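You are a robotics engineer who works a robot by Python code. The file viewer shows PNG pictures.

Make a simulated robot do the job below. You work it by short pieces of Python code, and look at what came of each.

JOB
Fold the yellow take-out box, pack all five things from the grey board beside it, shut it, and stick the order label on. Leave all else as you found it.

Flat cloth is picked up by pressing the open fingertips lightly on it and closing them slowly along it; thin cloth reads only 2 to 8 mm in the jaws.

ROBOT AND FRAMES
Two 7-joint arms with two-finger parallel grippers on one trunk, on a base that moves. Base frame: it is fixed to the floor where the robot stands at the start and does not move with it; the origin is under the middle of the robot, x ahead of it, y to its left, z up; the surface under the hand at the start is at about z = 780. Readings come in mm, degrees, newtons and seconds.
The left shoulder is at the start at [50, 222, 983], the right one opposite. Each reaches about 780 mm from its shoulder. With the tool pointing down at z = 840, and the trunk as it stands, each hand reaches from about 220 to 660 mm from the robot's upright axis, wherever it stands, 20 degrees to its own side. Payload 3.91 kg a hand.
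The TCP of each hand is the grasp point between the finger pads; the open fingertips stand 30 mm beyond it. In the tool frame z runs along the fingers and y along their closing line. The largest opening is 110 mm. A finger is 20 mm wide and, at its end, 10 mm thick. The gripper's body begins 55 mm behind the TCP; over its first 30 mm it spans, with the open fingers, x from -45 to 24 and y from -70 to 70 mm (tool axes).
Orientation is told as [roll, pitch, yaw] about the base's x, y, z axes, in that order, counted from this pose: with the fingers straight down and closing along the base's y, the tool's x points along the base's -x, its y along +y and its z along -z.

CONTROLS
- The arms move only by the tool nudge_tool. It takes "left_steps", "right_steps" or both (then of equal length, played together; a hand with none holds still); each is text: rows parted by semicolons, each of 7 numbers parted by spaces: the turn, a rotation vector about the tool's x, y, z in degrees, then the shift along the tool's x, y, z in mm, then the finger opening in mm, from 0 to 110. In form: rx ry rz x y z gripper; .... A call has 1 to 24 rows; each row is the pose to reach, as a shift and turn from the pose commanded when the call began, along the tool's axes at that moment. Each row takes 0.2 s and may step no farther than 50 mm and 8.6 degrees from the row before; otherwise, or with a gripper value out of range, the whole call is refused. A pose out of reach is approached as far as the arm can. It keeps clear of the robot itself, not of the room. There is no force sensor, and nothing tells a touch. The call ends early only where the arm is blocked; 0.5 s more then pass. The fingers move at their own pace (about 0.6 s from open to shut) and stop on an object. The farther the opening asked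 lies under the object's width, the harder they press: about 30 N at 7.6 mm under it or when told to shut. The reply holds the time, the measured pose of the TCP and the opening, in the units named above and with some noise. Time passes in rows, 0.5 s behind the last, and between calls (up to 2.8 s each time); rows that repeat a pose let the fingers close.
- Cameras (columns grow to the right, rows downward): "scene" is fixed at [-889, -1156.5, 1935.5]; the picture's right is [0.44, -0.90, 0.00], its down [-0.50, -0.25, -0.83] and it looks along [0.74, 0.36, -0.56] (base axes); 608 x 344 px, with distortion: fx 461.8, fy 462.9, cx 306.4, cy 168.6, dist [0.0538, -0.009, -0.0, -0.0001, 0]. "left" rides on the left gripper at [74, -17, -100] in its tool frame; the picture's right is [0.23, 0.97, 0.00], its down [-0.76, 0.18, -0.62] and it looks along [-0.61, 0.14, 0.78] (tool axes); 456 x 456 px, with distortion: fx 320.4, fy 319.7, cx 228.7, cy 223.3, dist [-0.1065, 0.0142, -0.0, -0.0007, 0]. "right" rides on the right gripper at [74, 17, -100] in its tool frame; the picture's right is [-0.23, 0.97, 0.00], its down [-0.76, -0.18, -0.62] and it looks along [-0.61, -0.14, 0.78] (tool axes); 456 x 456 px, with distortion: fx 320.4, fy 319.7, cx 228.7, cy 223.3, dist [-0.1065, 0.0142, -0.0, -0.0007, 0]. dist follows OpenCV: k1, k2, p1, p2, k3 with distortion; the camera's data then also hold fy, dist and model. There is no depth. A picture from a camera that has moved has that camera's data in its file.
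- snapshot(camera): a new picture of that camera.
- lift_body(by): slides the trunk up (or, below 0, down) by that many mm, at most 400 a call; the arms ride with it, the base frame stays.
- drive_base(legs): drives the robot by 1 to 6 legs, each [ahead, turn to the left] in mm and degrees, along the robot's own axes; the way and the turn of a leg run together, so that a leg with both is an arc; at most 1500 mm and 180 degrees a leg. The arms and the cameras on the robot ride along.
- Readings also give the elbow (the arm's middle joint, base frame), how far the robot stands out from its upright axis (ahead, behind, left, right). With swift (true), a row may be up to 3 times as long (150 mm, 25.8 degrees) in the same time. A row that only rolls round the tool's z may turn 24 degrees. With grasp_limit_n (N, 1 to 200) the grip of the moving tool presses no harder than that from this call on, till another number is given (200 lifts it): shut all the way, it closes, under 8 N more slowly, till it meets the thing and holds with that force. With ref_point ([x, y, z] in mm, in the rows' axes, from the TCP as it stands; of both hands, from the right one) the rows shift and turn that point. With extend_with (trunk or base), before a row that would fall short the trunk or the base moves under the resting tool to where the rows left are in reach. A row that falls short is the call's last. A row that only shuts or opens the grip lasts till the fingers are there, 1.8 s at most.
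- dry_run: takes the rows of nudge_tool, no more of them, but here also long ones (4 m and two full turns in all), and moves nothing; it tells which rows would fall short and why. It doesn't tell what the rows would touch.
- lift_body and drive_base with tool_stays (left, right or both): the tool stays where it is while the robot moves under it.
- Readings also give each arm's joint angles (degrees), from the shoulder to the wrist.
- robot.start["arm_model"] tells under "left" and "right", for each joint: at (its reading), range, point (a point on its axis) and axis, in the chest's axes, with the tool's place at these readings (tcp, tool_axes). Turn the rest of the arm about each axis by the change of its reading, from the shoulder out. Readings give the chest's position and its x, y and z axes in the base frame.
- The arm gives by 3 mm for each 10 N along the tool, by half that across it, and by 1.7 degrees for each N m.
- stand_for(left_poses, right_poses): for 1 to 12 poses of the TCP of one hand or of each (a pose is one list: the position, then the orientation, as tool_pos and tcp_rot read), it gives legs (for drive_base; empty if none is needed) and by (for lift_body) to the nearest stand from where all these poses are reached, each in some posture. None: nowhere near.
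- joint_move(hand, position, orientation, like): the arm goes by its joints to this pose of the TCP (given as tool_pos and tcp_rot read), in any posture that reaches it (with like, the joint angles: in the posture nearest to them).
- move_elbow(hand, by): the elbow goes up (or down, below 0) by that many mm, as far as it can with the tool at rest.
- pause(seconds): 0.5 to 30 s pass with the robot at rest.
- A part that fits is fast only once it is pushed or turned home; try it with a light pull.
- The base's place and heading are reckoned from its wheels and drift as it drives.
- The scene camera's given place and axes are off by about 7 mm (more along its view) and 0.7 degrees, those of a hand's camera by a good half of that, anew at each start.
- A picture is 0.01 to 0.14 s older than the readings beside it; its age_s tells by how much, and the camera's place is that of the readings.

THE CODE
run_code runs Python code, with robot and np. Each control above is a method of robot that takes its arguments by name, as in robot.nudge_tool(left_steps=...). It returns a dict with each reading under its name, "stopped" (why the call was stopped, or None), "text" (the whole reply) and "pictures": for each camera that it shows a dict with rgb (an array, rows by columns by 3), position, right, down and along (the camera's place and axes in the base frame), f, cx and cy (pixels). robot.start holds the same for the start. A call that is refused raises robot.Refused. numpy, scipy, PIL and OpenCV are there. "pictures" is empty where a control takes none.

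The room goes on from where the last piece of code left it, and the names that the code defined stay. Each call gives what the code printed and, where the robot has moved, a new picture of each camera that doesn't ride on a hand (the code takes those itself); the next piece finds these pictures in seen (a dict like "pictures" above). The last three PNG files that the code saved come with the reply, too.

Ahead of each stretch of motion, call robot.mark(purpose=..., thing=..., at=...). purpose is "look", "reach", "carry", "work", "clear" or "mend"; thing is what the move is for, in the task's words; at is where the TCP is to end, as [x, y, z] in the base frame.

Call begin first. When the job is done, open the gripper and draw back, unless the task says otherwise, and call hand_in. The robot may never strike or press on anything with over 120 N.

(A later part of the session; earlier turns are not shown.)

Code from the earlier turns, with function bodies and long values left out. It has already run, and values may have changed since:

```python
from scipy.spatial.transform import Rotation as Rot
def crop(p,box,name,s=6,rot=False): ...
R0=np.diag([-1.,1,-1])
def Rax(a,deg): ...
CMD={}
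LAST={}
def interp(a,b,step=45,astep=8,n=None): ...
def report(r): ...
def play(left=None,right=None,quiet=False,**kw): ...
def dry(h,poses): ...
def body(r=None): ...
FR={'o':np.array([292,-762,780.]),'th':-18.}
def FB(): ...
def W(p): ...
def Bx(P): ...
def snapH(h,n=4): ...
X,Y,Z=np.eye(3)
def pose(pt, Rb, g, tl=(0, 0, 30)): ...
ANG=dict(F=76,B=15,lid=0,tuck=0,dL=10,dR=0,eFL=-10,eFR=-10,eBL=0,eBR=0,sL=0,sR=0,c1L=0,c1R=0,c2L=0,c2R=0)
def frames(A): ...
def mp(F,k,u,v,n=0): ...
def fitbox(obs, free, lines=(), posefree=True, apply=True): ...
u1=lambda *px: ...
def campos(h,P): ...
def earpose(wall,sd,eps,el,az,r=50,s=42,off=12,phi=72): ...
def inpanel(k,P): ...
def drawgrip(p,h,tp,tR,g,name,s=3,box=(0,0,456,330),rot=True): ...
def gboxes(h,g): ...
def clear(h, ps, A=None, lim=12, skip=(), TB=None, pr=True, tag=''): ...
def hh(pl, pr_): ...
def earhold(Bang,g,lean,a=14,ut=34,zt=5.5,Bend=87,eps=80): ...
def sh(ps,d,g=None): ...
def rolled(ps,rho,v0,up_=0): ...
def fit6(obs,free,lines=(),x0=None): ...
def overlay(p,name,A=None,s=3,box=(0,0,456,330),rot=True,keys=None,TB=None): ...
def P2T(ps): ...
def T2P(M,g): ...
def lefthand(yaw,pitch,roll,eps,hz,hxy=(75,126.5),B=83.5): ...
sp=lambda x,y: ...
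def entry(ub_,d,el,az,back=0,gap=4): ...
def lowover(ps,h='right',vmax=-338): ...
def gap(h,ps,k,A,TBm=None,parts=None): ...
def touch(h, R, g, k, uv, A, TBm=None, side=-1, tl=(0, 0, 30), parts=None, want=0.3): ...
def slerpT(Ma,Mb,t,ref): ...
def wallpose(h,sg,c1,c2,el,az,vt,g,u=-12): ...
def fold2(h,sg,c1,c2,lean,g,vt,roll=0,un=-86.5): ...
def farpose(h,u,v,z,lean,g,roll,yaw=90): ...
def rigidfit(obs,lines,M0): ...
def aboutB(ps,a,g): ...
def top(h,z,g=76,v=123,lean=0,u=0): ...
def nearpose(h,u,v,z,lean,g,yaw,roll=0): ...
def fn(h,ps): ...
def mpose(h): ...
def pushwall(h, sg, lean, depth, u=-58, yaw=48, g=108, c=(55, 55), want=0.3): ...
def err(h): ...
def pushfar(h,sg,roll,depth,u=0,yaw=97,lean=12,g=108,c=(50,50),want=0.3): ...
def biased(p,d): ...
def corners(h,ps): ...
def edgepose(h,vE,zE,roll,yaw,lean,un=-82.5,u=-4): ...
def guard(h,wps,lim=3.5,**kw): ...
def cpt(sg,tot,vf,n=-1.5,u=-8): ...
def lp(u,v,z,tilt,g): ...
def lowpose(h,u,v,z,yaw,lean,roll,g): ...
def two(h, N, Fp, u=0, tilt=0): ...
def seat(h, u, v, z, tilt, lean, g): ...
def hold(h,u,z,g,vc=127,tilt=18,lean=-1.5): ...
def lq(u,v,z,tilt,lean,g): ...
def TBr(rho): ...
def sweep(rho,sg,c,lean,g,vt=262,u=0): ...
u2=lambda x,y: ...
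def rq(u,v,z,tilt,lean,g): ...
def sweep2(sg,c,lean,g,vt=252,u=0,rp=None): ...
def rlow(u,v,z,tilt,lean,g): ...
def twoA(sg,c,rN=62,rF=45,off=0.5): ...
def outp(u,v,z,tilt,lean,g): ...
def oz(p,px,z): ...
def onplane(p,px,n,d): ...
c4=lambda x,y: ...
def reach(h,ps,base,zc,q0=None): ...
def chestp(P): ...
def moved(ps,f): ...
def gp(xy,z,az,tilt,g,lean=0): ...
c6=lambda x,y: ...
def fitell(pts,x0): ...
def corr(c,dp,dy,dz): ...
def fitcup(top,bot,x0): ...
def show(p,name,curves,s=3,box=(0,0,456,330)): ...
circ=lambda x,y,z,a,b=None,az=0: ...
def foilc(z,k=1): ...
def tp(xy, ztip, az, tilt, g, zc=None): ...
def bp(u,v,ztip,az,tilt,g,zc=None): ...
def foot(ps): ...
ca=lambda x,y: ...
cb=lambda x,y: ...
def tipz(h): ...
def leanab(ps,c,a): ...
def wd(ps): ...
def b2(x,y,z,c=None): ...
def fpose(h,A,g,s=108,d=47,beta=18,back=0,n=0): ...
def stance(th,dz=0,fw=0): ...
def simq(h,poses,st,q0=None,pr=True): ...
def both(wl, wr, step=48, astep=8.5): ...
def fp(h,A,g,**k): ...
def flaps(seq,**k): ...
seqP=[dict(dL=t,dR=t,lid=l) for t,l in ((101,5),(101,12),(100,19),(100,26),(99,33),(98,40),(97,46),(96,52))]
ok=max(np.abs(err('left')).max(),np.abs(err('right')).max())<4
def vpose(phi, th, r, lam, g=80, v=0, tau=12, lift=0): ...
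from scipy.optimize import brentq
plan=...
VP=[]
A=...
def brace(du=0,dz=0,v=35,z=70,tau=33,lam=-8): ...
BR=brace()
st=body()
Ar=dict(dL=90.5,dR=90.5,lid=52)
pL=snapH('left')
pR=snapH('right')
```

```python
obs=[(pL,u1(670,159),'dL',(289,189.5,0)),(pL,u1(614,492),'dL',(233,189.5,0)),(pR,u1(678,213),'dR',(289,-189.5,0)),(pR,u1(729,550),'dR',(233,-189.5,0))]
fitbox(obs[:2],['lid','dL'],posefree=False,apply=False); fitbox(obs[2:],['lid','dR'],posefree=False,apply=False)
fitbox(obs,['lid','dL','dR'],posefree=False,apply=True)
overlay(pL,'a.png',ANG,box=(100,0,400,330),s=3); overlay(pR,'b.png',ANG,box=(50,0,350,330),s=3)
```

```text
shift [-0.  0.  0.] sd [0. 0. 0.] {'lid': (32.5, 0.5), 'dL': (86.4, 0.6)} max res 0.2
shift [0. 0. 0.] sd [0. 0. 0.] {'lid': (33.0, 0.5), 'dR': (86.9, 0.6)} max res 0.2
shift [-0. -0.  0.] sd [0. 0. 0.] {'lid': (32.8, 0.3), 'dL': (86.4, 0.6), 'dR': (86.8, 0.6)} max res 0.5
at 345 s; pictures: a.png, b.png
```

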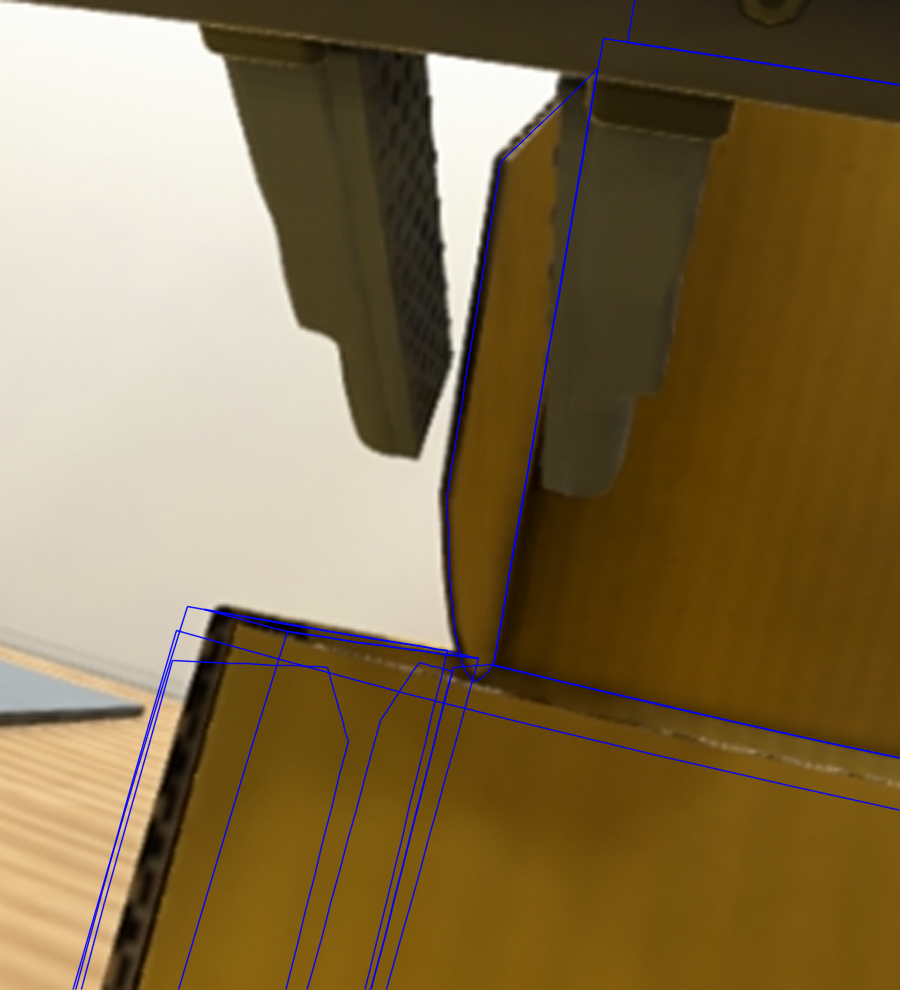

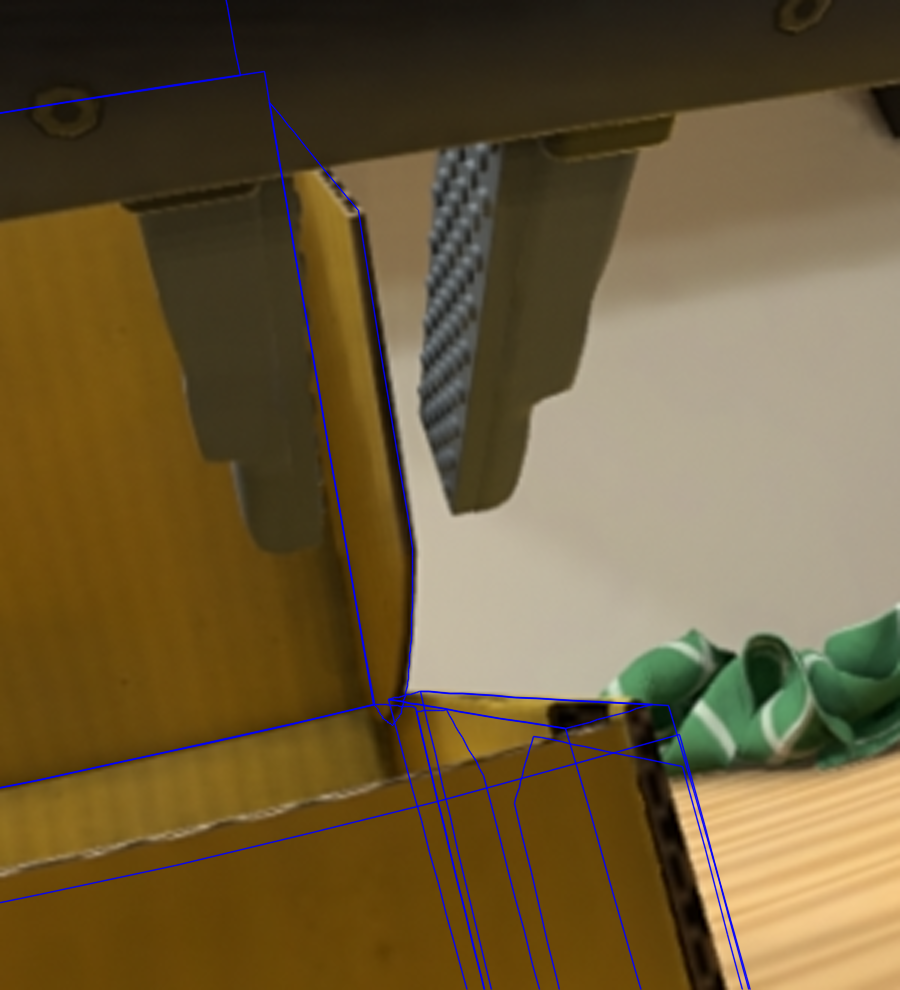

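```python
plan=[(28.2,0,64,4),(31,8,64,4),(34,18,63,5),(36.5,30,62,6),(39,45,61,7),(42,60,60,8),(46,75,60,9),(52,88,58,None),(57,97,56,None),(61,101,53,None),(65,101,50,None),(69,97,47,None),(72,94,42,None)]
def mkplan(plan,pr=True,**k):
    VP=[]
    for phi,th,r_,lam in plan:
        if lam is None: lam=brentq(lambda l:vpose(phi,th,r_,l,**k)[2],-20,50)
        ps,A,ga=vpose(phi,th,r_,lam,**k); VP.append(ps); tip=mp(frames(A),'tuck',396,0,-1.5)
        if pr: print(phi,th,r_,'lam',round(lam,1),'gapA',round(ga,1),'tuck tip',tip[[0,2]].round(),'TCP',Bx(ps[0]).round(),clear('right',ps,A,lim=8,pr=False))
    return VP
VP=mkplan(plan,tau=15)
V0=vpose(28.2,0,64,4,tau=15,lift=10)[0]
def smooth(h,wps,n):
    # one flowing curve through position waypoints (box frame), turning evenly all the way
    from scipy.interpolate import PchipInterpolator,CubicSpline
    a=wps[0]; b=wps[-1]; P=np.array([Bx(w[0]) if isinstance(w,list) else w[1:] for w in wps],float); t=[0]+[w[0] for w in wps[1:-1]]+[1]
    cs=CubicSpline(t,P,bc_type='natural'); base=interp(a,b,n=n)
    return [[W(cs((i+1)/n)),w[1],w[2]] for i,w in enumerate(base)]
wL=fp('left',Ar,18,back=22); wR=fp('right',Ar,18,back=22); print(Bx(wL[0]),Bx(wR[0]))
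BR=brace(du=1.5); BR0=sh(BR,(12,0,4))
wL=sh(wL,(0,8,0)); wR=sh(wR,(0,-8,0))
n=14
Lp=[wL]+smooth('left',[wL,(0.2,-45,175,160),(0.5,45,200,175),(0.78,122,140,145),BR0],n)
Rp=[wR]+smooth('right',[wR,(0.2,-52,-175,170),(0.5,10,-185,265),(0.78,35,-95,322),V0],n)
for h,P_ in (('left',Lp),('right',Rp)):
    print(h,'steps',np.round([np.linalg.norm(a[0]-b[0]) for a,b in zip([CMD[h]]+P_,P_)]),np.degrees(Rot.from_matrix(P_[1][1].T@P_[2][1]).magnitude()))
    for i,w in enumerate(P_):
        o=clear(h,w,lim=16,pr=False)
        if o: print(h,i,o)
print(min(hh(a,b) for a,b in zip(Lp,Rp)),hh(BR,VP[0]),hh(BR,VP[4]))
a=dry('left',Lp+[BR]); b=dry('right',Rp+VP[::2])
```

```text
28.2 0 64 lam 4 gapA 80.5 tuck tip [-20. 289.] TCP [ 30.  -8. 317.] ['tuck:tip++0']
31 8 64 lam 4 gapA 68.5 tuck tip [-39. 278.] TCP [ 12.  -8. 307.] ['tuck:tip++0']
34 18 63 lam 5 gapA 54.8 tuck tip [-58. 261.] TCP [ -8.  -8. 293.] ['tuck:tip++0']
36.5 30 62 lam 6 gapA 40.9 tuck tip [-73. 241.] TCP [-23.  -8. 276.] ['tuck:tip++0']
39 45 61 lam 7 gapA 25.6 tuck tip [-85. 215.] TCP [-35.  -8. 253.] ['tuck:tip++1']
42 60 60 lam 8 gapA 13.5 tuck tip [-91. 186.] TCP [-41.  -8. 228.] ['tuck:tip++2']
46 75 60 lam 9 gapA 4.0 tuck tip [-90. 155.] TCP [-43.  -8. 202.] ['lid:tip-+5', 'tuck:tip++2']
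52 88 58 lam 11.5 gapA 0.0 tuck tip [-85. 124.] TCP [-42.  -8. 176.] ['lid:tip-+2', 'tuck:tip++2']
57 97 56 lam 14.5 gapA 0.0 tuck tip [-78. 102.] TCP [-40.  -8. 160.] ['lid:tip-+3', 'tuck:tip++2']
61 101 53 lam 15.2 gapA -0.0 tuck tip [-74.  89.] TCP [-38.  -8. 151.] ['lid:tip-+2', 'tuck:tip++1']
65 101 50 lam 16.3 gapA 0.0 tuck tip [-74.  78.] TCP [-39.  -8. 143.] ['lid:tip-+2', 'tuck:tip++2']
69 97 47 lam 18.0 gapA 0.0 tuck tip [-78.  68.] TCP [-44.  -8. 137.] ['lid:tip-+2', 'tuck:tip++1']
72 94 42 lam 16.7 gapA 0.0 tuck tip [-81.  60.] TCP [-45.  -8. 133.] ['F:tip++5', 'lid:tip-+2', 'tuck:tip++1']
[-72.97744558 114.40528394 138.82809333] [ -71.77744558 -114.40528394  138.82809333]
left steps [23. 23. 23. 22. 22. 23. 24. 25. 26. 27. 27. 28. 30. 33. 35.] 7.0944167435238406
left 0 ['dL:tip-+16']
left 1 ['dL:tip-+6']
left 2 ['dL:tip-+15']
left 13 ['lid:body+12', 'dL:body+12']
left 14 ['B:tip-+14,fin-+11', 'lid:tip-+14,fin-+11,body+4', 'dL:body+13']
right steps [23. 23. 23. 24. 27. 29. 29. 29. 28. 29. 29. 29. 28. 28. 28.] 7.262688686391348
right 0 ['dR:tip++14']
right 1 ['dR:tip++7']
right 2 ['dR:tip++11']
right 10 ['tuck:tip++16,fin++13']
right 12 ['tuck:tip++16']
right 13 ['tuck:tip++12']
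right 14 ['tuck:tip++9']
(92, 'left.body2', 'right.tip-') (92, 'right.tip-', 'left.body2') (72, 'left.body2', 'right.tip-')
every row is in reach
every row is in reach
at 345 s; pictures: scene
```

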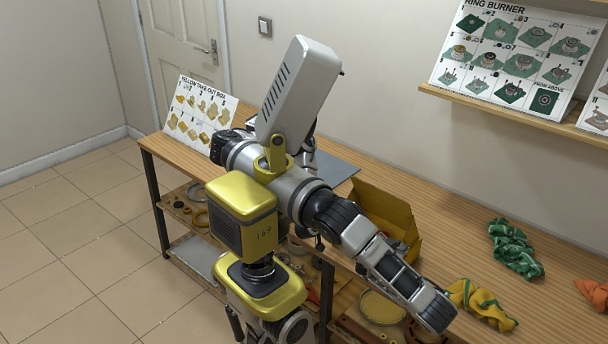

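```python
BR0=sh(BR,(19,0,4))
wL=sh(fp('left',Ar,18,back=26),(0,10,0)); wR=sh(fp('right',Ar,18,back=26),(0,-10,0)); n=13
Lp=[wL]+smooth('left',[wL,(0.2,-55,185,160),(0.5,45,208,175),(0.78,128,148,145),BR0],n)
Rp=[wR]+smooth('right',[wR,(0.2,-62,-182,170),(0.5,5,-195,268),(0.78,40,-102,328),V0],n)
ok=True
for h,P_ in (('left',Lp),('right',Rp)):
    for i,w in enumerate(P_):
        o=clear(h,w,lim=14,pr=False)
        if o: print(h,i,o)
        if clear(h,w,lim=7,pr=False): ok=False
a=dry('left',Lp+[BR]); b=dry('right',Rp+VP[::2])
if ok and 'every row' in a['text'] and 'every row' in b['text']:
    robot.mark(purpose='reach',thing="lid's tuck flap, and the back wall to steady the box",at=list(V0[0].round()))
    r=play(left=Lp,right=Rp)
    pL=snapH('left'); pR=snapH('right'); overlay(pL,'a.png',ANG,box=(0,0,456,330),s=3); overlay(pR,'b.png',ANG,box=(0,0,456,330),s=3)
```

```text
left 1 ['dL:tip-+13']
left 13 ['lid:body+10']
right 1 ['dR:tip++13']
right 13 ['tuck:tip++9']
every row is in reach
every row is in reach
left [438.3, -842.4, 879.1] [-9.6, -33.0, -100.3] open 0.0 err [1.1 0.1 0.2] 0.4 q [81.9, 2.7, -127.7, 41.5, -24.4, 50.0, 107.3] elb [325.6, -552.7, 1175.8]
right [339.1, -878.2, 1101.1] [-4.0, -14.9, 75.4] open 80.3 err [-0.7 -0.9 -0.5] 0.2 q [84.2, 32.6, -71.7, 96.0, 91.3, -90.8, -32.1] elb [95.3, -1092.2, 1212.1]
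t 349.6 stopped None chest [-72.4, -643.3, 1228.5] base [-74.2, -638.8, -20.2]
at 350 s; pictures: scene, a.png, b.png
```

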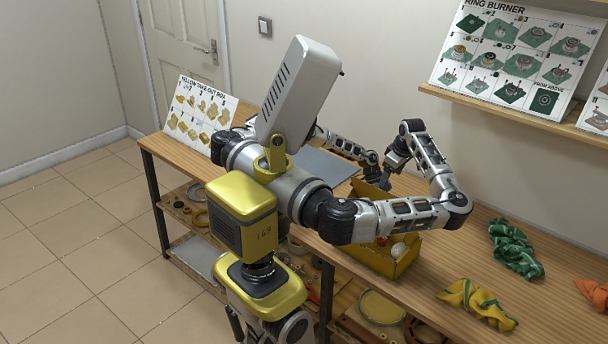

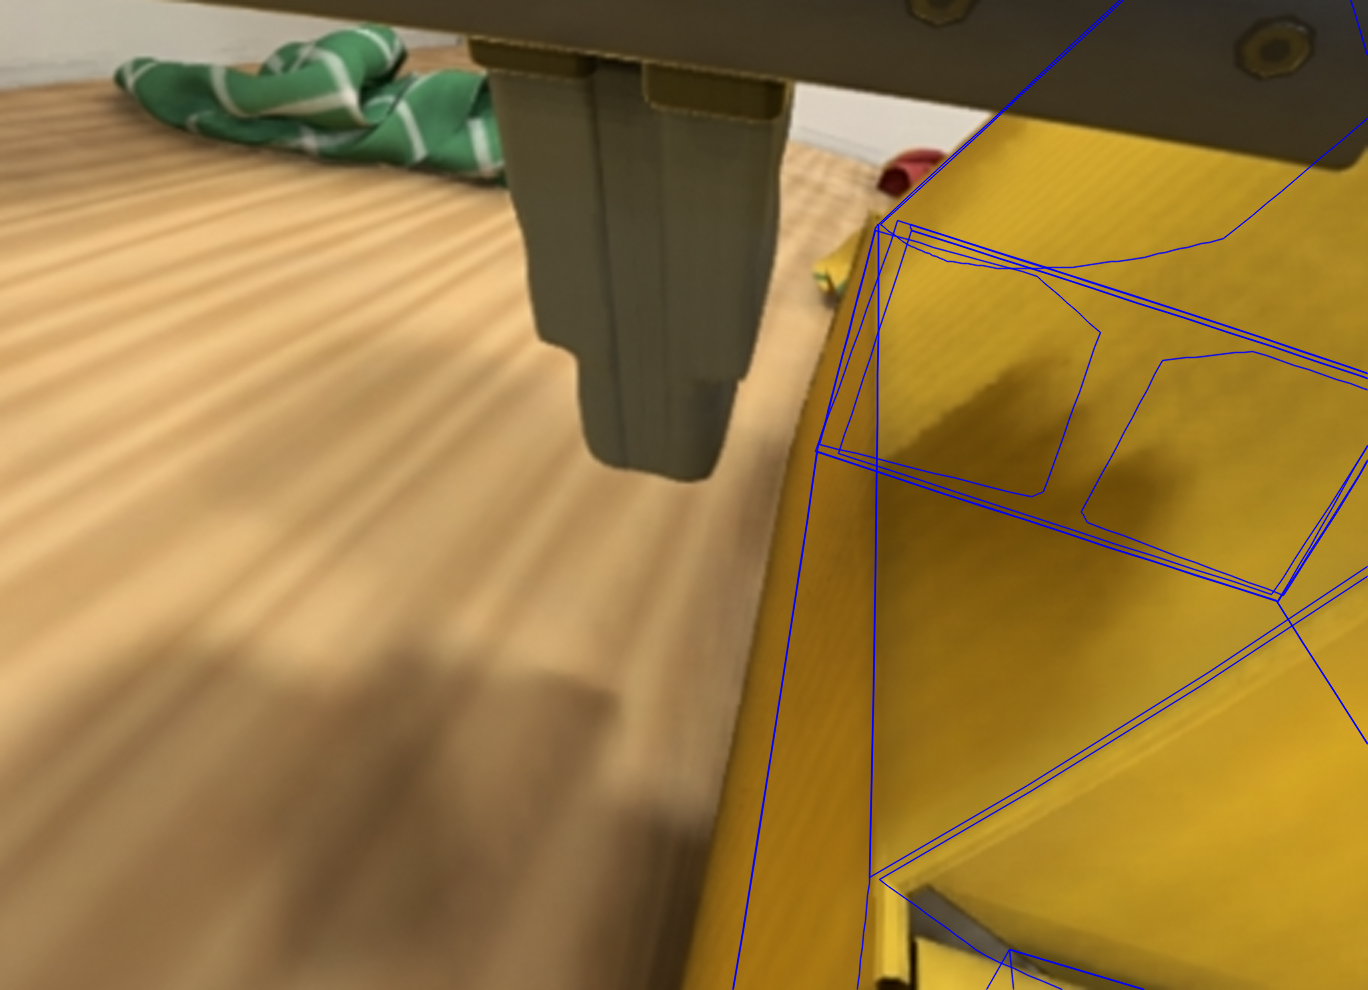

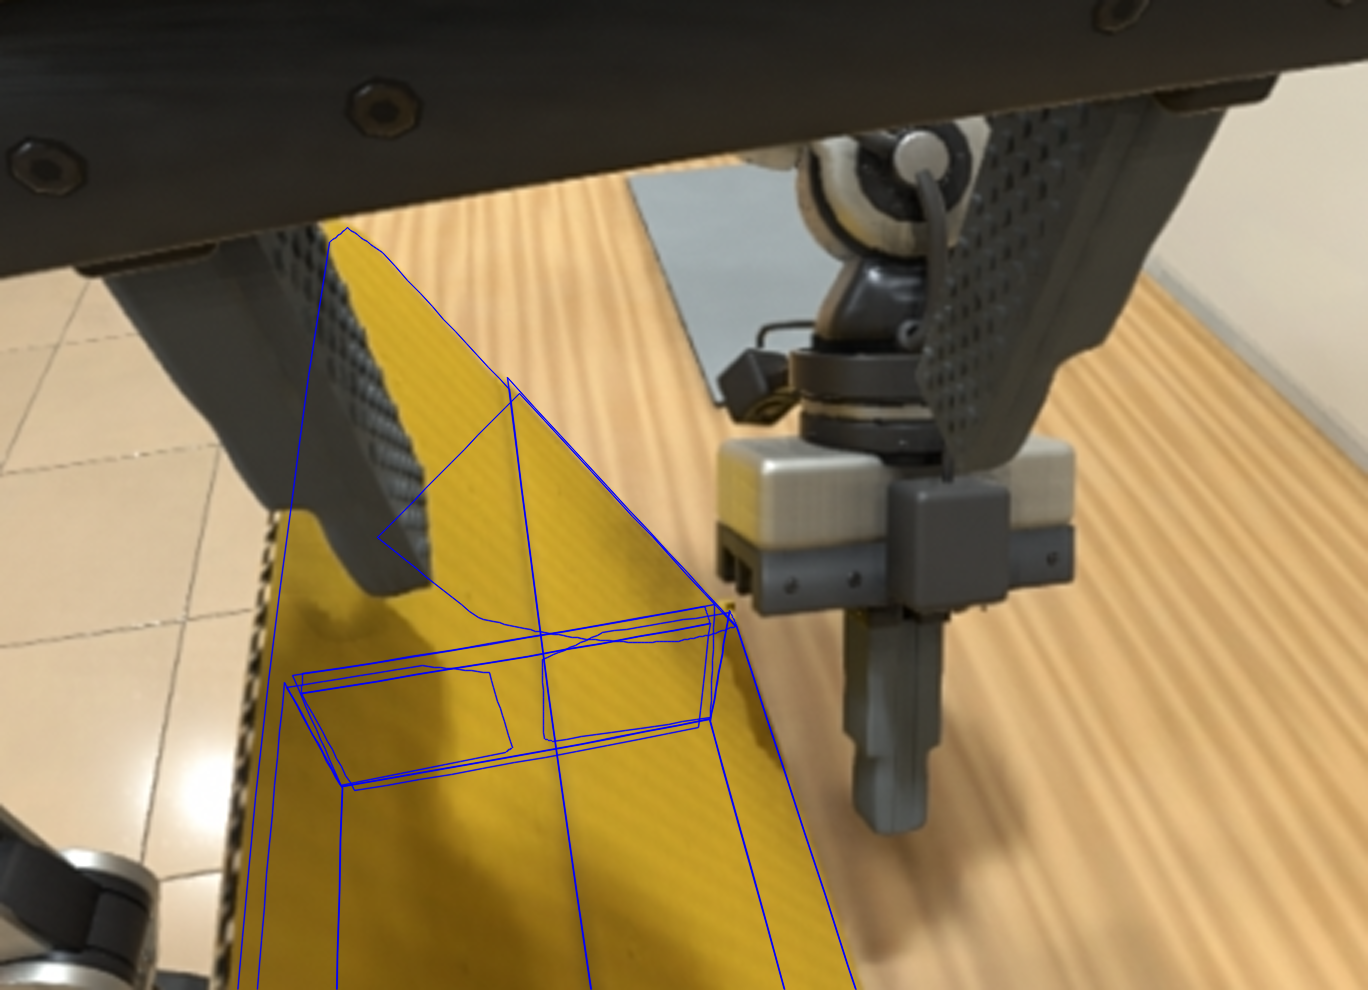

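```python
obs=[(pL,u1(875,213),'B',(161,-126.5,0)),(pR,u1(508,380),'lid',(321,116.5,0)),(pR,u1(733,604),'B',(161,126.5,0)),(pL,u1(890,985),'B',(161,126.5,0))]
lines=[(pL,u1(x,y),'base',(83,-100,-1.5),(83,100,-1.5)) for x,y in ((683,985),(738,700),(790,450))]
lines+=[(pR,u1(x,y),'tuck',(396,-90,0),(396,90,0)) for x,y in ((271,525),(228,900))]
lines+=[(pR,u1(x,y),'lid',(164,-90,-1.5),(164,90,-1.5)) for x,y in ((790,780),(855,985))]
lines+=[(pL,u1(x,y),'lid',(164,-90,0),(164,90,0)) for x,y in ((877,470),(876,860))]
fitbox(obs,['B','lid','tuck'],lines,apply=False)
crop(pL,(0,0,260,200),'a.png',5,True)
```

```text
shift [ 6.7 -1.6  0.3] sd [0.6 0.8 0.2] {'B': (90.0, 0.5), 'lid': (27.9, 0.7), 'tuck': (3.2, 1.7)} max res 3.5
at 350 s; pictures: a.png
```

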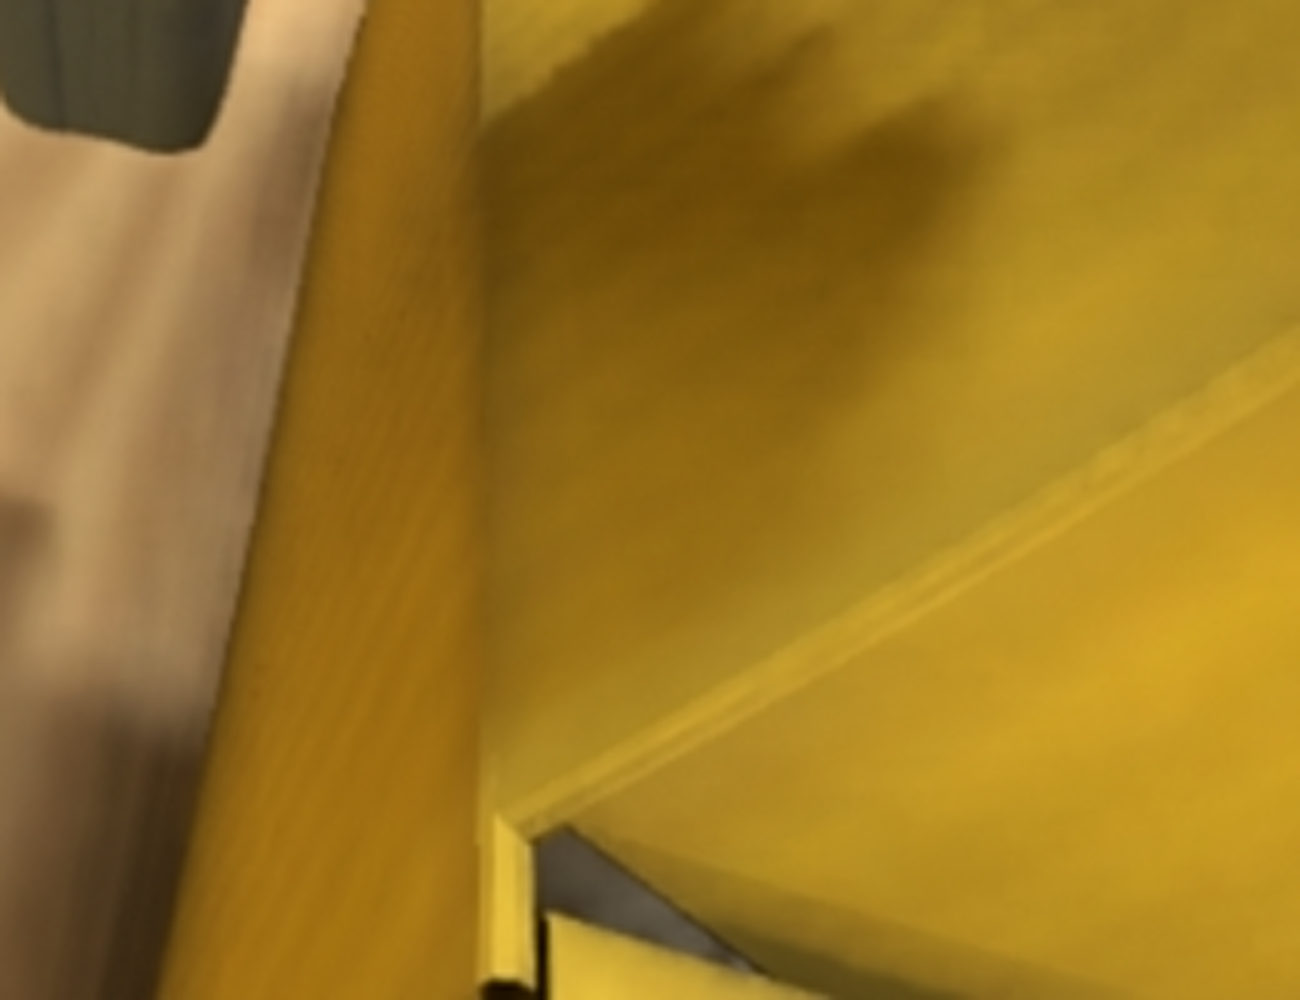

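```python
fitbox(obs,['B','lid','tuck'],lines,apply=True); ANG['tuck']=2
plan=[(28.2,1,64,4),(31,8,64,4),(34,18,63,5),(36.5,30,62,6),(39,45,61,7),(42,60,60,8),(46,75,60,9),(51,88,59,None),(56,98,57,None),(60,104,54,None),(64,105,51,None),(68,101,47,None),(72,96,41,None)]
VP=mkplan(plan,tau=15)
print('F top inner',mp(frames(ANG),'F',-162.5,50,1.5).round(1))
for du in (-5,-6): clear('left',brace(du=du,z=68),dict(lid=42),lim=9,tag=str(du))
BR=brace(du=-5.5,z=68); print(Bx(BR0[0]),Bx(BR[0]))
Lb=[CMD['left']]*2+interp(CMD['left'],BR,n=4)
for l,(phi,th,_,_) in zip(Lb,plan): clear('left',l,dict(lid=phi,tuck=th),lim=6,tag=str(phi))
robot.mark(purpose='work',thing="fold the lid's tuck flap",at=list(VP[10][0].round()))
r=play(left=Lb,right=VP[:6],quiet=True); print(err('left').round(1),err('right').round(1))
A=dict(ANG,lid=42,tuck=60); pL=snapH('left'); pR=snapH('right'); overlay(pL,'a.png',A,box=(0,0,456,330),s=3); overlay(pR,'b.png',A,box=(0,0,456,330),s=3)
```

```text
shift [ 6.7 -1.6  0.3] sd [0.6 0.8 0.2] {'B': (90.0, 0.5), 'lid': (27.9, 0.7), 'tuck': (3.2, 1.7)} max res 3.5
28.2 1 64 lam 4 gapA 79.3 tuck tip [-28. 289.] TCP [ 22.  -8. 317.] ['tuck:tip++0']
31 8 64 lam 4 gapA 68.5 tuck tip [-45. 278.] TCP [  5.  -8. 307.] ['tuck:tip++0']
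34 18 63 lam 5 gapA 54.8 tuck tip [-65. 262.] TCP [-14.  -8. 293.] ['tuck:tip++0']
36.5 30 62 lam 6 gapA 40.9 tuck tip [-80. 241.] TCP [-30.  -8. 276.] ['tuck:tip++0']
39 45 61 lam 7 gapA 25.6 tuck tip [-92. 215.] TCP [-42.  -8. 253.] ['tuck:tip++1']
42 60 60 lam 8 gapA 13.5 tuck tip [-97. 187.] TCP [-48.  -8. 228.] ['tuck:tip++2']
46 75 60 lam 9 gapA 4.0 tuck tip [-97. 156.] TCP [-50.  -8. 202.] ['lid:tip-+5', 'tuck:tip++2']
51 88 59 lam 11.6 gapA 0.0 tuck tip [-91. 127.] TCP [-49.  -8. 179.] ['lid:tip-+2', 'tuck:tip++2']
56 98 57 lam 14.5 gapA 0.0 tuck tip [-83. 105.] TCP [-45.  -8. 162.] ['lid:tip-+2', 'tuck:tip++2']
60 104 54 lam 14.6 gapA 0.0 tuck tip [-77.  91.] TCP [-41.  -8. 151.] ['lid:tip-+2', 'tuck:tip++1']
64 105 51 lam 15.6 gapA -0.0 tuck tip [-75.  79.] TCP [-42.  -8. 144.] ['lid:tip-+2', 'tuck:tip++2']
68 101 47 lam 16.6 gapA 0.0 tuck tip [-80.  69.] TCP [-46.  -8. 138.] ['lid:tip-+2', 'tuck:tip++1']
72 96 41 lam 15.8 gapA 0.0 tuck tip [-85.  59.] TCP [-49.  -8. 134.] ['F:tip++6', 'lid:tip-+2', 'tuck:tip++1']
F top inner [-83.7  50.   82.5]
-5 B:tip-+1,fin--1 lid:tip-+4,fin--1,body+5
-6 B:tip-+0,fin--2 lid:tip-+3,fin--2,body+5
[117.0728248   52.43295306  98.91526051] [97.50161151 51.33917105 92.91526051]
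28.2 
31 
34 
36.5 
39 B:tip-+5,fin-+3 lid:fin-+3
42 B:tip-+1,fin--2 lid:tip-+3,fin--2,body+5
[ 1.   2.2 -0.8] [-1.3 -1.3  0.9]
at 351 s; pictures: scene, a.png, b.png
```

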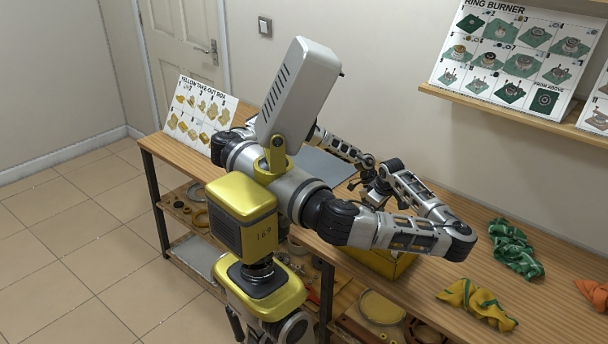

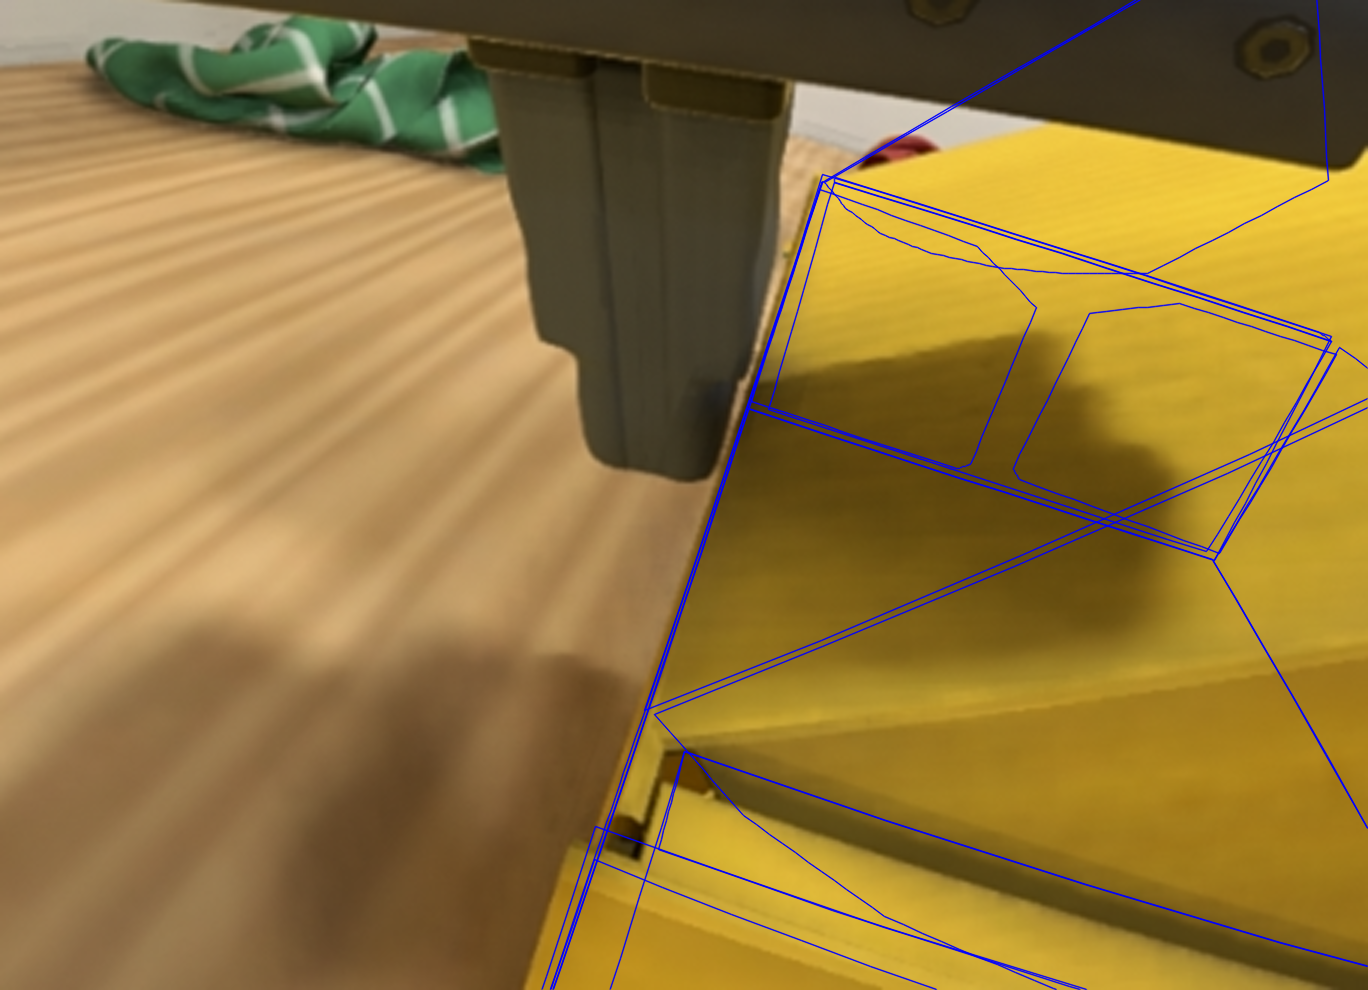

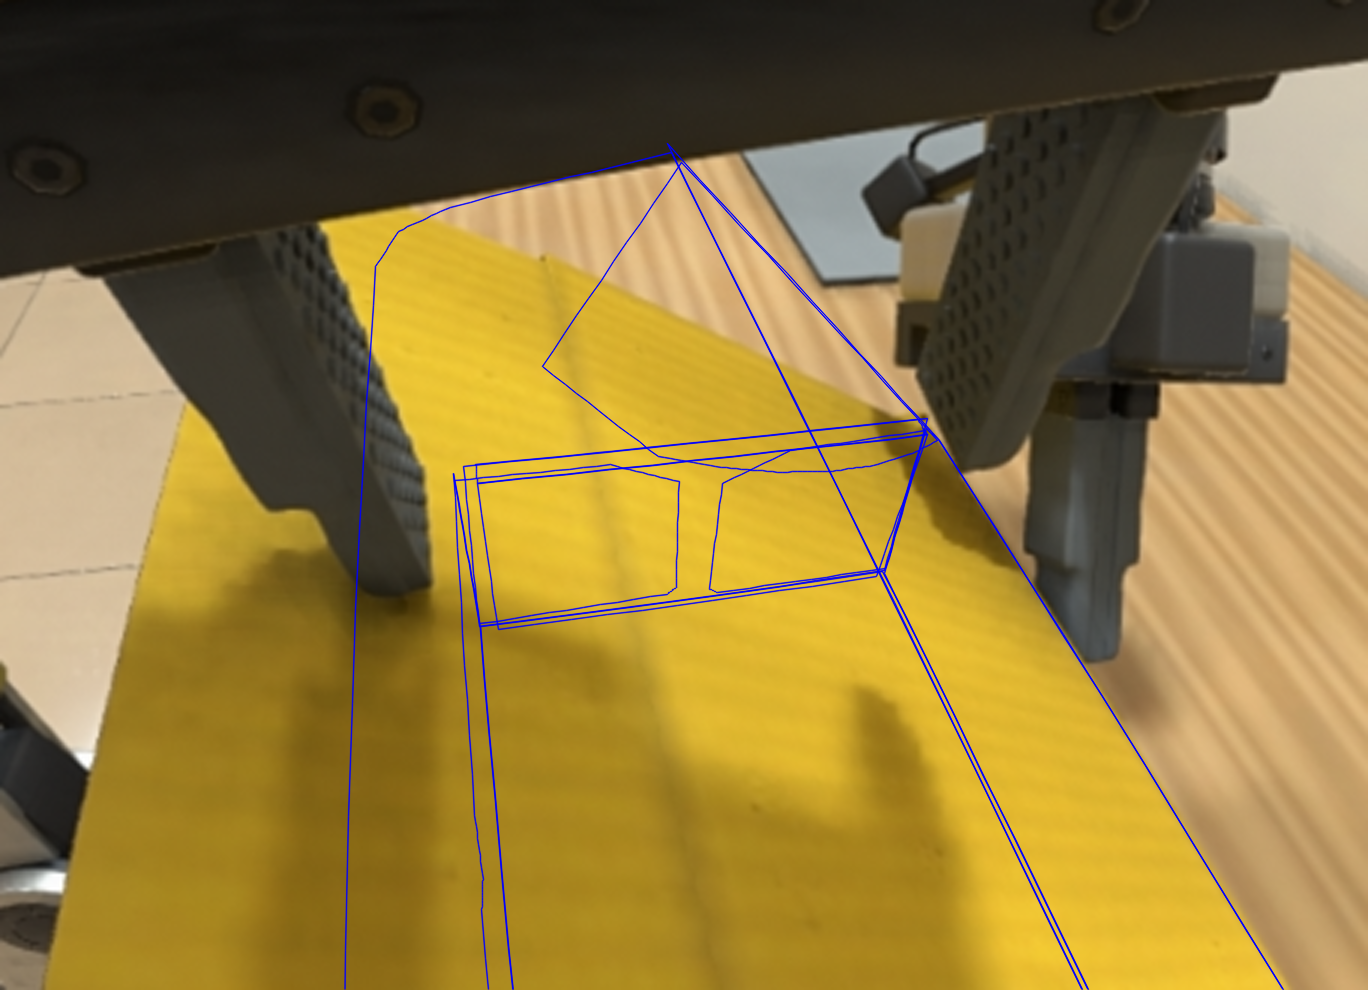

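```python
ANG.update(lid=57,tuck=3)
obs=[(pR,u1(543,259),'lid',(321,116.5,0)),(pL,u1(816,180),'B',(161,-126.5,0)),(pL,u1(603,812),'B',(161,126.5,0))]
lines=[(pR,u1(x,y),'lid',(321,-90,-1.5),(321,90,-1.5)) for x,y in ((620,530),(715,980))]
lines+=[(pR,u1(x,y),'tuck',(396,-90,-1.5),(396,90,-1.5)) for x,y in ((185,410),(48,980))]
lines+=[(pR,u1(x,y),'lid',(164,-90,-1.5),(164,90,-1.5)) for x,y in ((1090,670),(1280,985))]
lines+=[(pL,u1(1045,124),'lid',(170,-116.5,-1.5),(300,-116.5,-1.5)),(pL,u1(1360,645),'lid',(170,116.5,-1.5),(300,116.5,-1.5))]
lines+=[(pL,u1(x,y),'B',(90,129.5,-1.5),(160,129.5,-1.5)) for x,y in ((527,985),)]
fitbox(obs,['B','lid','tuck'],lines,apply=True)
overlay(pL,'a.png',ANG,box=(0,0,456,456),s=2); overlay(pR,'b.png',ANG,box=(0,0,456,456),s=2); print(ANG,fn('right',mpose('right')))
```

```text
shift [2.8 0.5 0.1] sd [6.9 1.  0.2] {'B': (92.9, 5.0), 'lid': (55.7, 5.2), 'tuck': (8.5, 152.8)} max res 2.7
{'F': np.float64(87.34884914758926), 'B': np.float64(92.91164339415485), 'lid': np.float64(55.693245055318606), 'tuck': np.float64(8.48125276296462), 'dL': np.float64(86.4373606509039), 'dR': np.float64(86.81925471064771), 'eFL': 90, 'eFR': 90, 'eBL': 90, 'eBR': 90, 'sL': 90, 'sR': 90, 'c1L': 90, 'c1R': 90, 'c2L': 92, 'c2R': 92} far [-93.  -2. 194.] near [ -8.  -2. 206.]
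at 351 s; pictures: a.png, b.png
```

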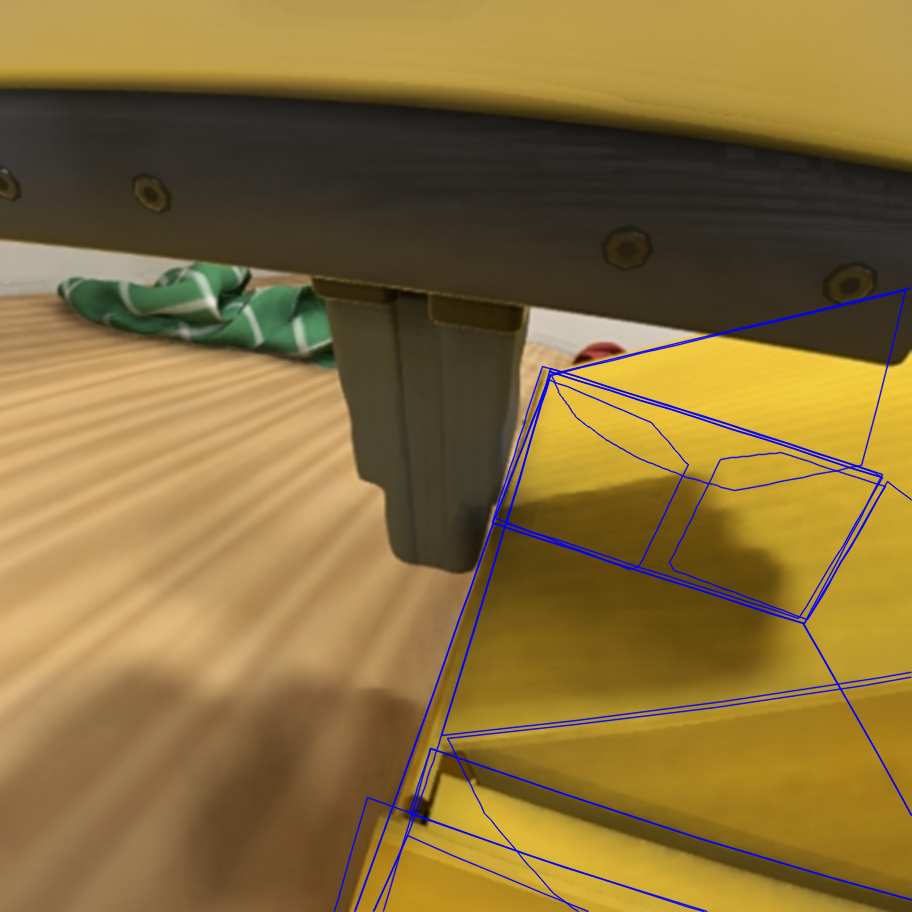

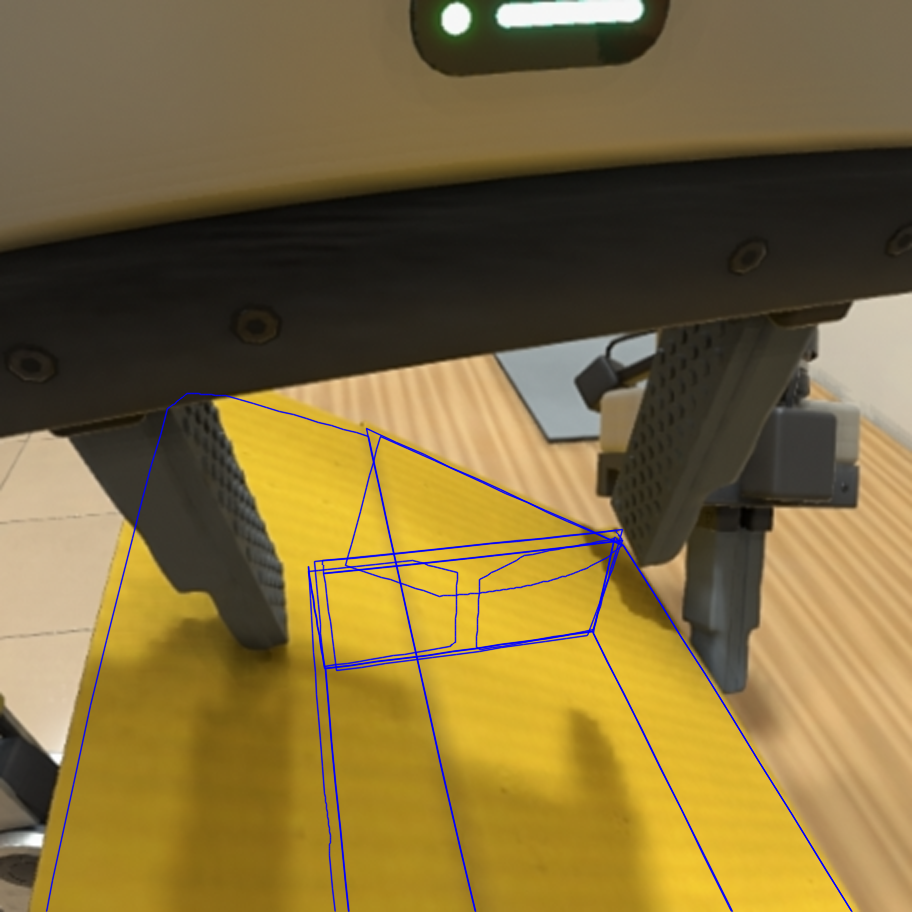

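```python
FR['o']=W([-2.8,0,0]); ANG.update(B=90,lid=58.5,tuck=3)
lines2=[l for l in lines if l[2]!='B']+[(pR,u1(420,214),'tuck',(325,111,-1.5),(378,110,-1.5)),(pR,u1(700,323),'lid',(170,118,-1.5),(300,118,-1.5))]
fitbox(obs,['lid'],lines2,posefree=False,apply=True)
print([ (t,round(gap('right',mpose('right'),'tuck',dict(ANG,tuck=t)),1)) for t in (0,2,4,6,8)])
def spose(phi,th,g,r=55,ov=14,gam=0,cam=-1,back=0,n=0):
    # left hand pinches the tuck's left end; cam=-1: camera toward the crease (up at the end)
    A=dict(ANG,lid=phi+90-ANG['B'],tuck=th); M=frames(A)['tuck']; rh=M[:3,0]; vh=M[:3,1]; b=np.radians(gam)
    z=-vh*np.cos(b)+rh*np.sin(b); x=cam*(rh*np.cos(b)+vh*np.sin(b)); R=np.c_[x,np.cross(z,x),z]
    return pose((M@[321+r,110.5-ov,n,1])[:3]-z*back,R,g,tl=(0,0,32)),A
st=body()
for cam,gam in ((-1,0),(1,14)):
    print('cam',cam)
    S0_=spose(58.5,3,30,cam=cam,gam=gam,back=35)[0]
    P_=interp(CMD['left'],S0_,n=6); print(np.degrees(Rot.from_matrix(CMD['left'][1].T@S0_[1]).magnitude()))
    P_=[sh(p,(0,60*np.sin(np.pi*(i+1)/6),0)) for i,p in enumerate(P_)]+[spose(58.5,t,0,cam=cam,gam=gam)[0] for t in (3,28,53,78,100)]+[spose(64.5,100,0,cam=cam,gam=gam)[0]]
    a=dry('left',P_); simq('left',P_[5:],st,q0=None)
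    for phi,t in ((58.5,95),(58.5,100),(58.5,103),(64.5,100)):
        ps,A=spose(phi,t,2.2,cam=cam,gam=gam); clear('left',ps,A,lim=10,skip=('tuck',),tag=f'{phi},{t} tip {mp(frames(A),"tuck",396,0,-1.5)[[0,2]].round(1)}')
```

```text
shift [-0.  0. -0.] sd [0. 0. 0.] {'lid': (58.9, 0.2)} max res 4.1
[(0, np.float64(-0.1)), (2, np.float64(1.3)), (4, np.float64(2.8)), (6, np.float64(4.4)), (8, np.float64(6.1))]
cam -1
87.52328000242368
every row is in reach
left 0 [ 18.  57. -57. 111. -22.  39.   2.] err 0.0 0.0 w 364 elb [-274.  564.  286.]
left 1 [ 22.  53. -61. 111. -25.  34.   5.] err 0.0 0.0 w 363 elb [-258.  547.  271.]
left 2 [ 15.  50. -56. 108. -31.  37. -20.] err 0.0 0.0 w 375 elb [-275.  538.  252.]
left 3 [ 11.  45. -51. 103. -35.  41. -44.] err 0.0 0.0 w 395 elb [-287.  524.  234.]
left 4 [ 10.  41. -47.  97. -39.  46. -68.] err 0.0 0.0 w 419 elb [-290.  506.  218.]
left 5 [ 11.  37. -45.  91. -42.  51. -89.] err 0.0 0.0 w 439 elb [-286.  490.  208.]
left 6 [ 10.  35. -44.  88. -42.  52. -97.] err 0.0 0.0 w 450 elb [-288.  483.  202.]
58.5,95 tip [-87.2  99.6] dL:tip-+5,fin-+1
58.5,100 tip [-81.2  96.8] dL:tip-+1,fin--1
58.5,103 tip [-77.6  95.4] dL:tip--1,fin--1
64.5,100 tip [-81.7  79.7] F:tip++7,fin++6,tip-+9,fin-+8 dL:tip-+1,fin--1 eFL:tip++10,fin++7,tip-+7,fin-+2 sL:tip++7,fin++2,tip-+6,fin--2 c1L:tip++3,fin++2,tip-+0,fin--2 c2L:tip++3,fin++3,tip-+0,fin-+0
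cam 1
115.973950982595
every row is in reach
left 0 [  1.  14.  -5.  95. 110. -91.  33.] err 0.0 0.0 w 424 elb [-331.  395.  158.]
left 1 [  0.  11.  -8.  98. 107. -87.  34.] err 0.0 0.0 w 415 elb [-334.  379.  155.]
left 2 [  0.  11.  -9.  98. 102. -89.   9.] err 0.0 0.0 w 416 elb [-334.  382.  155.]
left 3 [  0.  12.  -9.  98.  96. -88. -15.] err 0.0 0.0 w 416 elb [-333.  384.  156.]
left 4 [  0.  12. -10.  97.  92. -85. -39.] err 0.0 0.0 w 417 elb [-332.  387.  156.]
left 5 [  1.  12. -10.  97.  88. -81. -60.] err 0.0 0.0 w 417 elb [-331.  387.  156.]
left 6 [ -1.  12. -10.  96.  88. -79. -68.] err 0.0 0.0 w 422 elb [-339.  387.  156.]
58.5,95 tip [-87.2  99.6] dL:tip++4,fin+-1
58.5,100 tip [-81.2  96.8] dL:tip++1,fin+-3
58.5,103 tip [-77.6  95.4] dL:tip+-1,fin+-3
64.5,100 tip [-81.7  79.7] F:tip++10,tip-+8 dL:tip++1,fin+-3 eFL:fin++9 sL:tip++8,fin++5,fin-+9 c1L:tip++5,fin++4,tip-+8,fin-+9 c2L:tip++5,fin++4,tip-+8,fin-+9
at 351 s; pictures: scene
```

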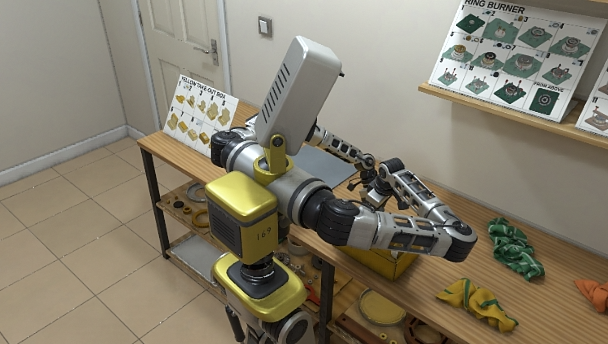

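```python
ANG.update(lid=58.7,tuck=1)
PH=58.7; RP=53
S0_=spose(PH,1,32,r=RP,back=34)[0]; print(Bx(S0_[0]))
n=11
Lp=smooth('left',[CMD['left'],(0.22,112,120,125),(0.55,35,200,178),S0_],n)
ok=True
print(np.round([np.linalg.norm(a[0]-b[0]) for a,b in zip([CMD['left']]+Lp,Lp)]))
for i,w in enumerate(Lp):
    o=clear('left',w,lim=16,pr=False)
    if o: print(i,o)
    if i>0 and clear('left',w,lim=8,pr=False): ok=False
print(min(hh(a,CMD['right']) for a in Lp))
a=dry('left',Lp+[spose(PH,t,0,r=RP)[0] for t in (1,25,50,75,100)])
if ok and 'every row' in a['text']:
    robot.mark(purpose='mend',thing="lid's tuck flap: pinch its left end",at=list(spose(PH,1,0,r=RP)[0][0].round()))
    r=play(left=Lp)
    pL=snapH('left'); pR=snapH('right'); overlay(pL,'a.png',ANG,box=(0,0,456,330),s=3); overlay(pR,'b.png',ANG,box=(0,0,456,330),s=3)
```

```text
[-98.41000051 162.5        192.30446463]
[33. 32. 33. 36. 36. 34. 30. 28. 28. 30. 31.]
0 ['B:tip-+12,fin-+12', 'lid:tip-+12,fin-+12']
(91, 'left.body', 'right.tip-')
every row is in reach
left [259.7, -678.1, 971.8] [90.1, -30.4, 165.1] open 31.6 err [ 1.4  1.  -0.5] 0.4 q [30.8, 60.5, -72.3, 110.9, -8.3, 37.3, -7.1] elb [222.5, -244.8, 1089.5]
right [261.0, -858.6, 1009.2] [-8.2, -14.9, 76.5] open 80.2 err [-1.2 -1.   1.1] 0.3 q [71.8, 42.8, -76.8, 119.7, 76.5, -80.3, -20.8] elb [41.8, -1121.4, 1155.8]
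t 353.9 stopped None chest [-72.7, -642.0, 1227.6] base [-74.2, -638.8, -20.2]
at 354 s; pictures: scene, a.png, b.png
```

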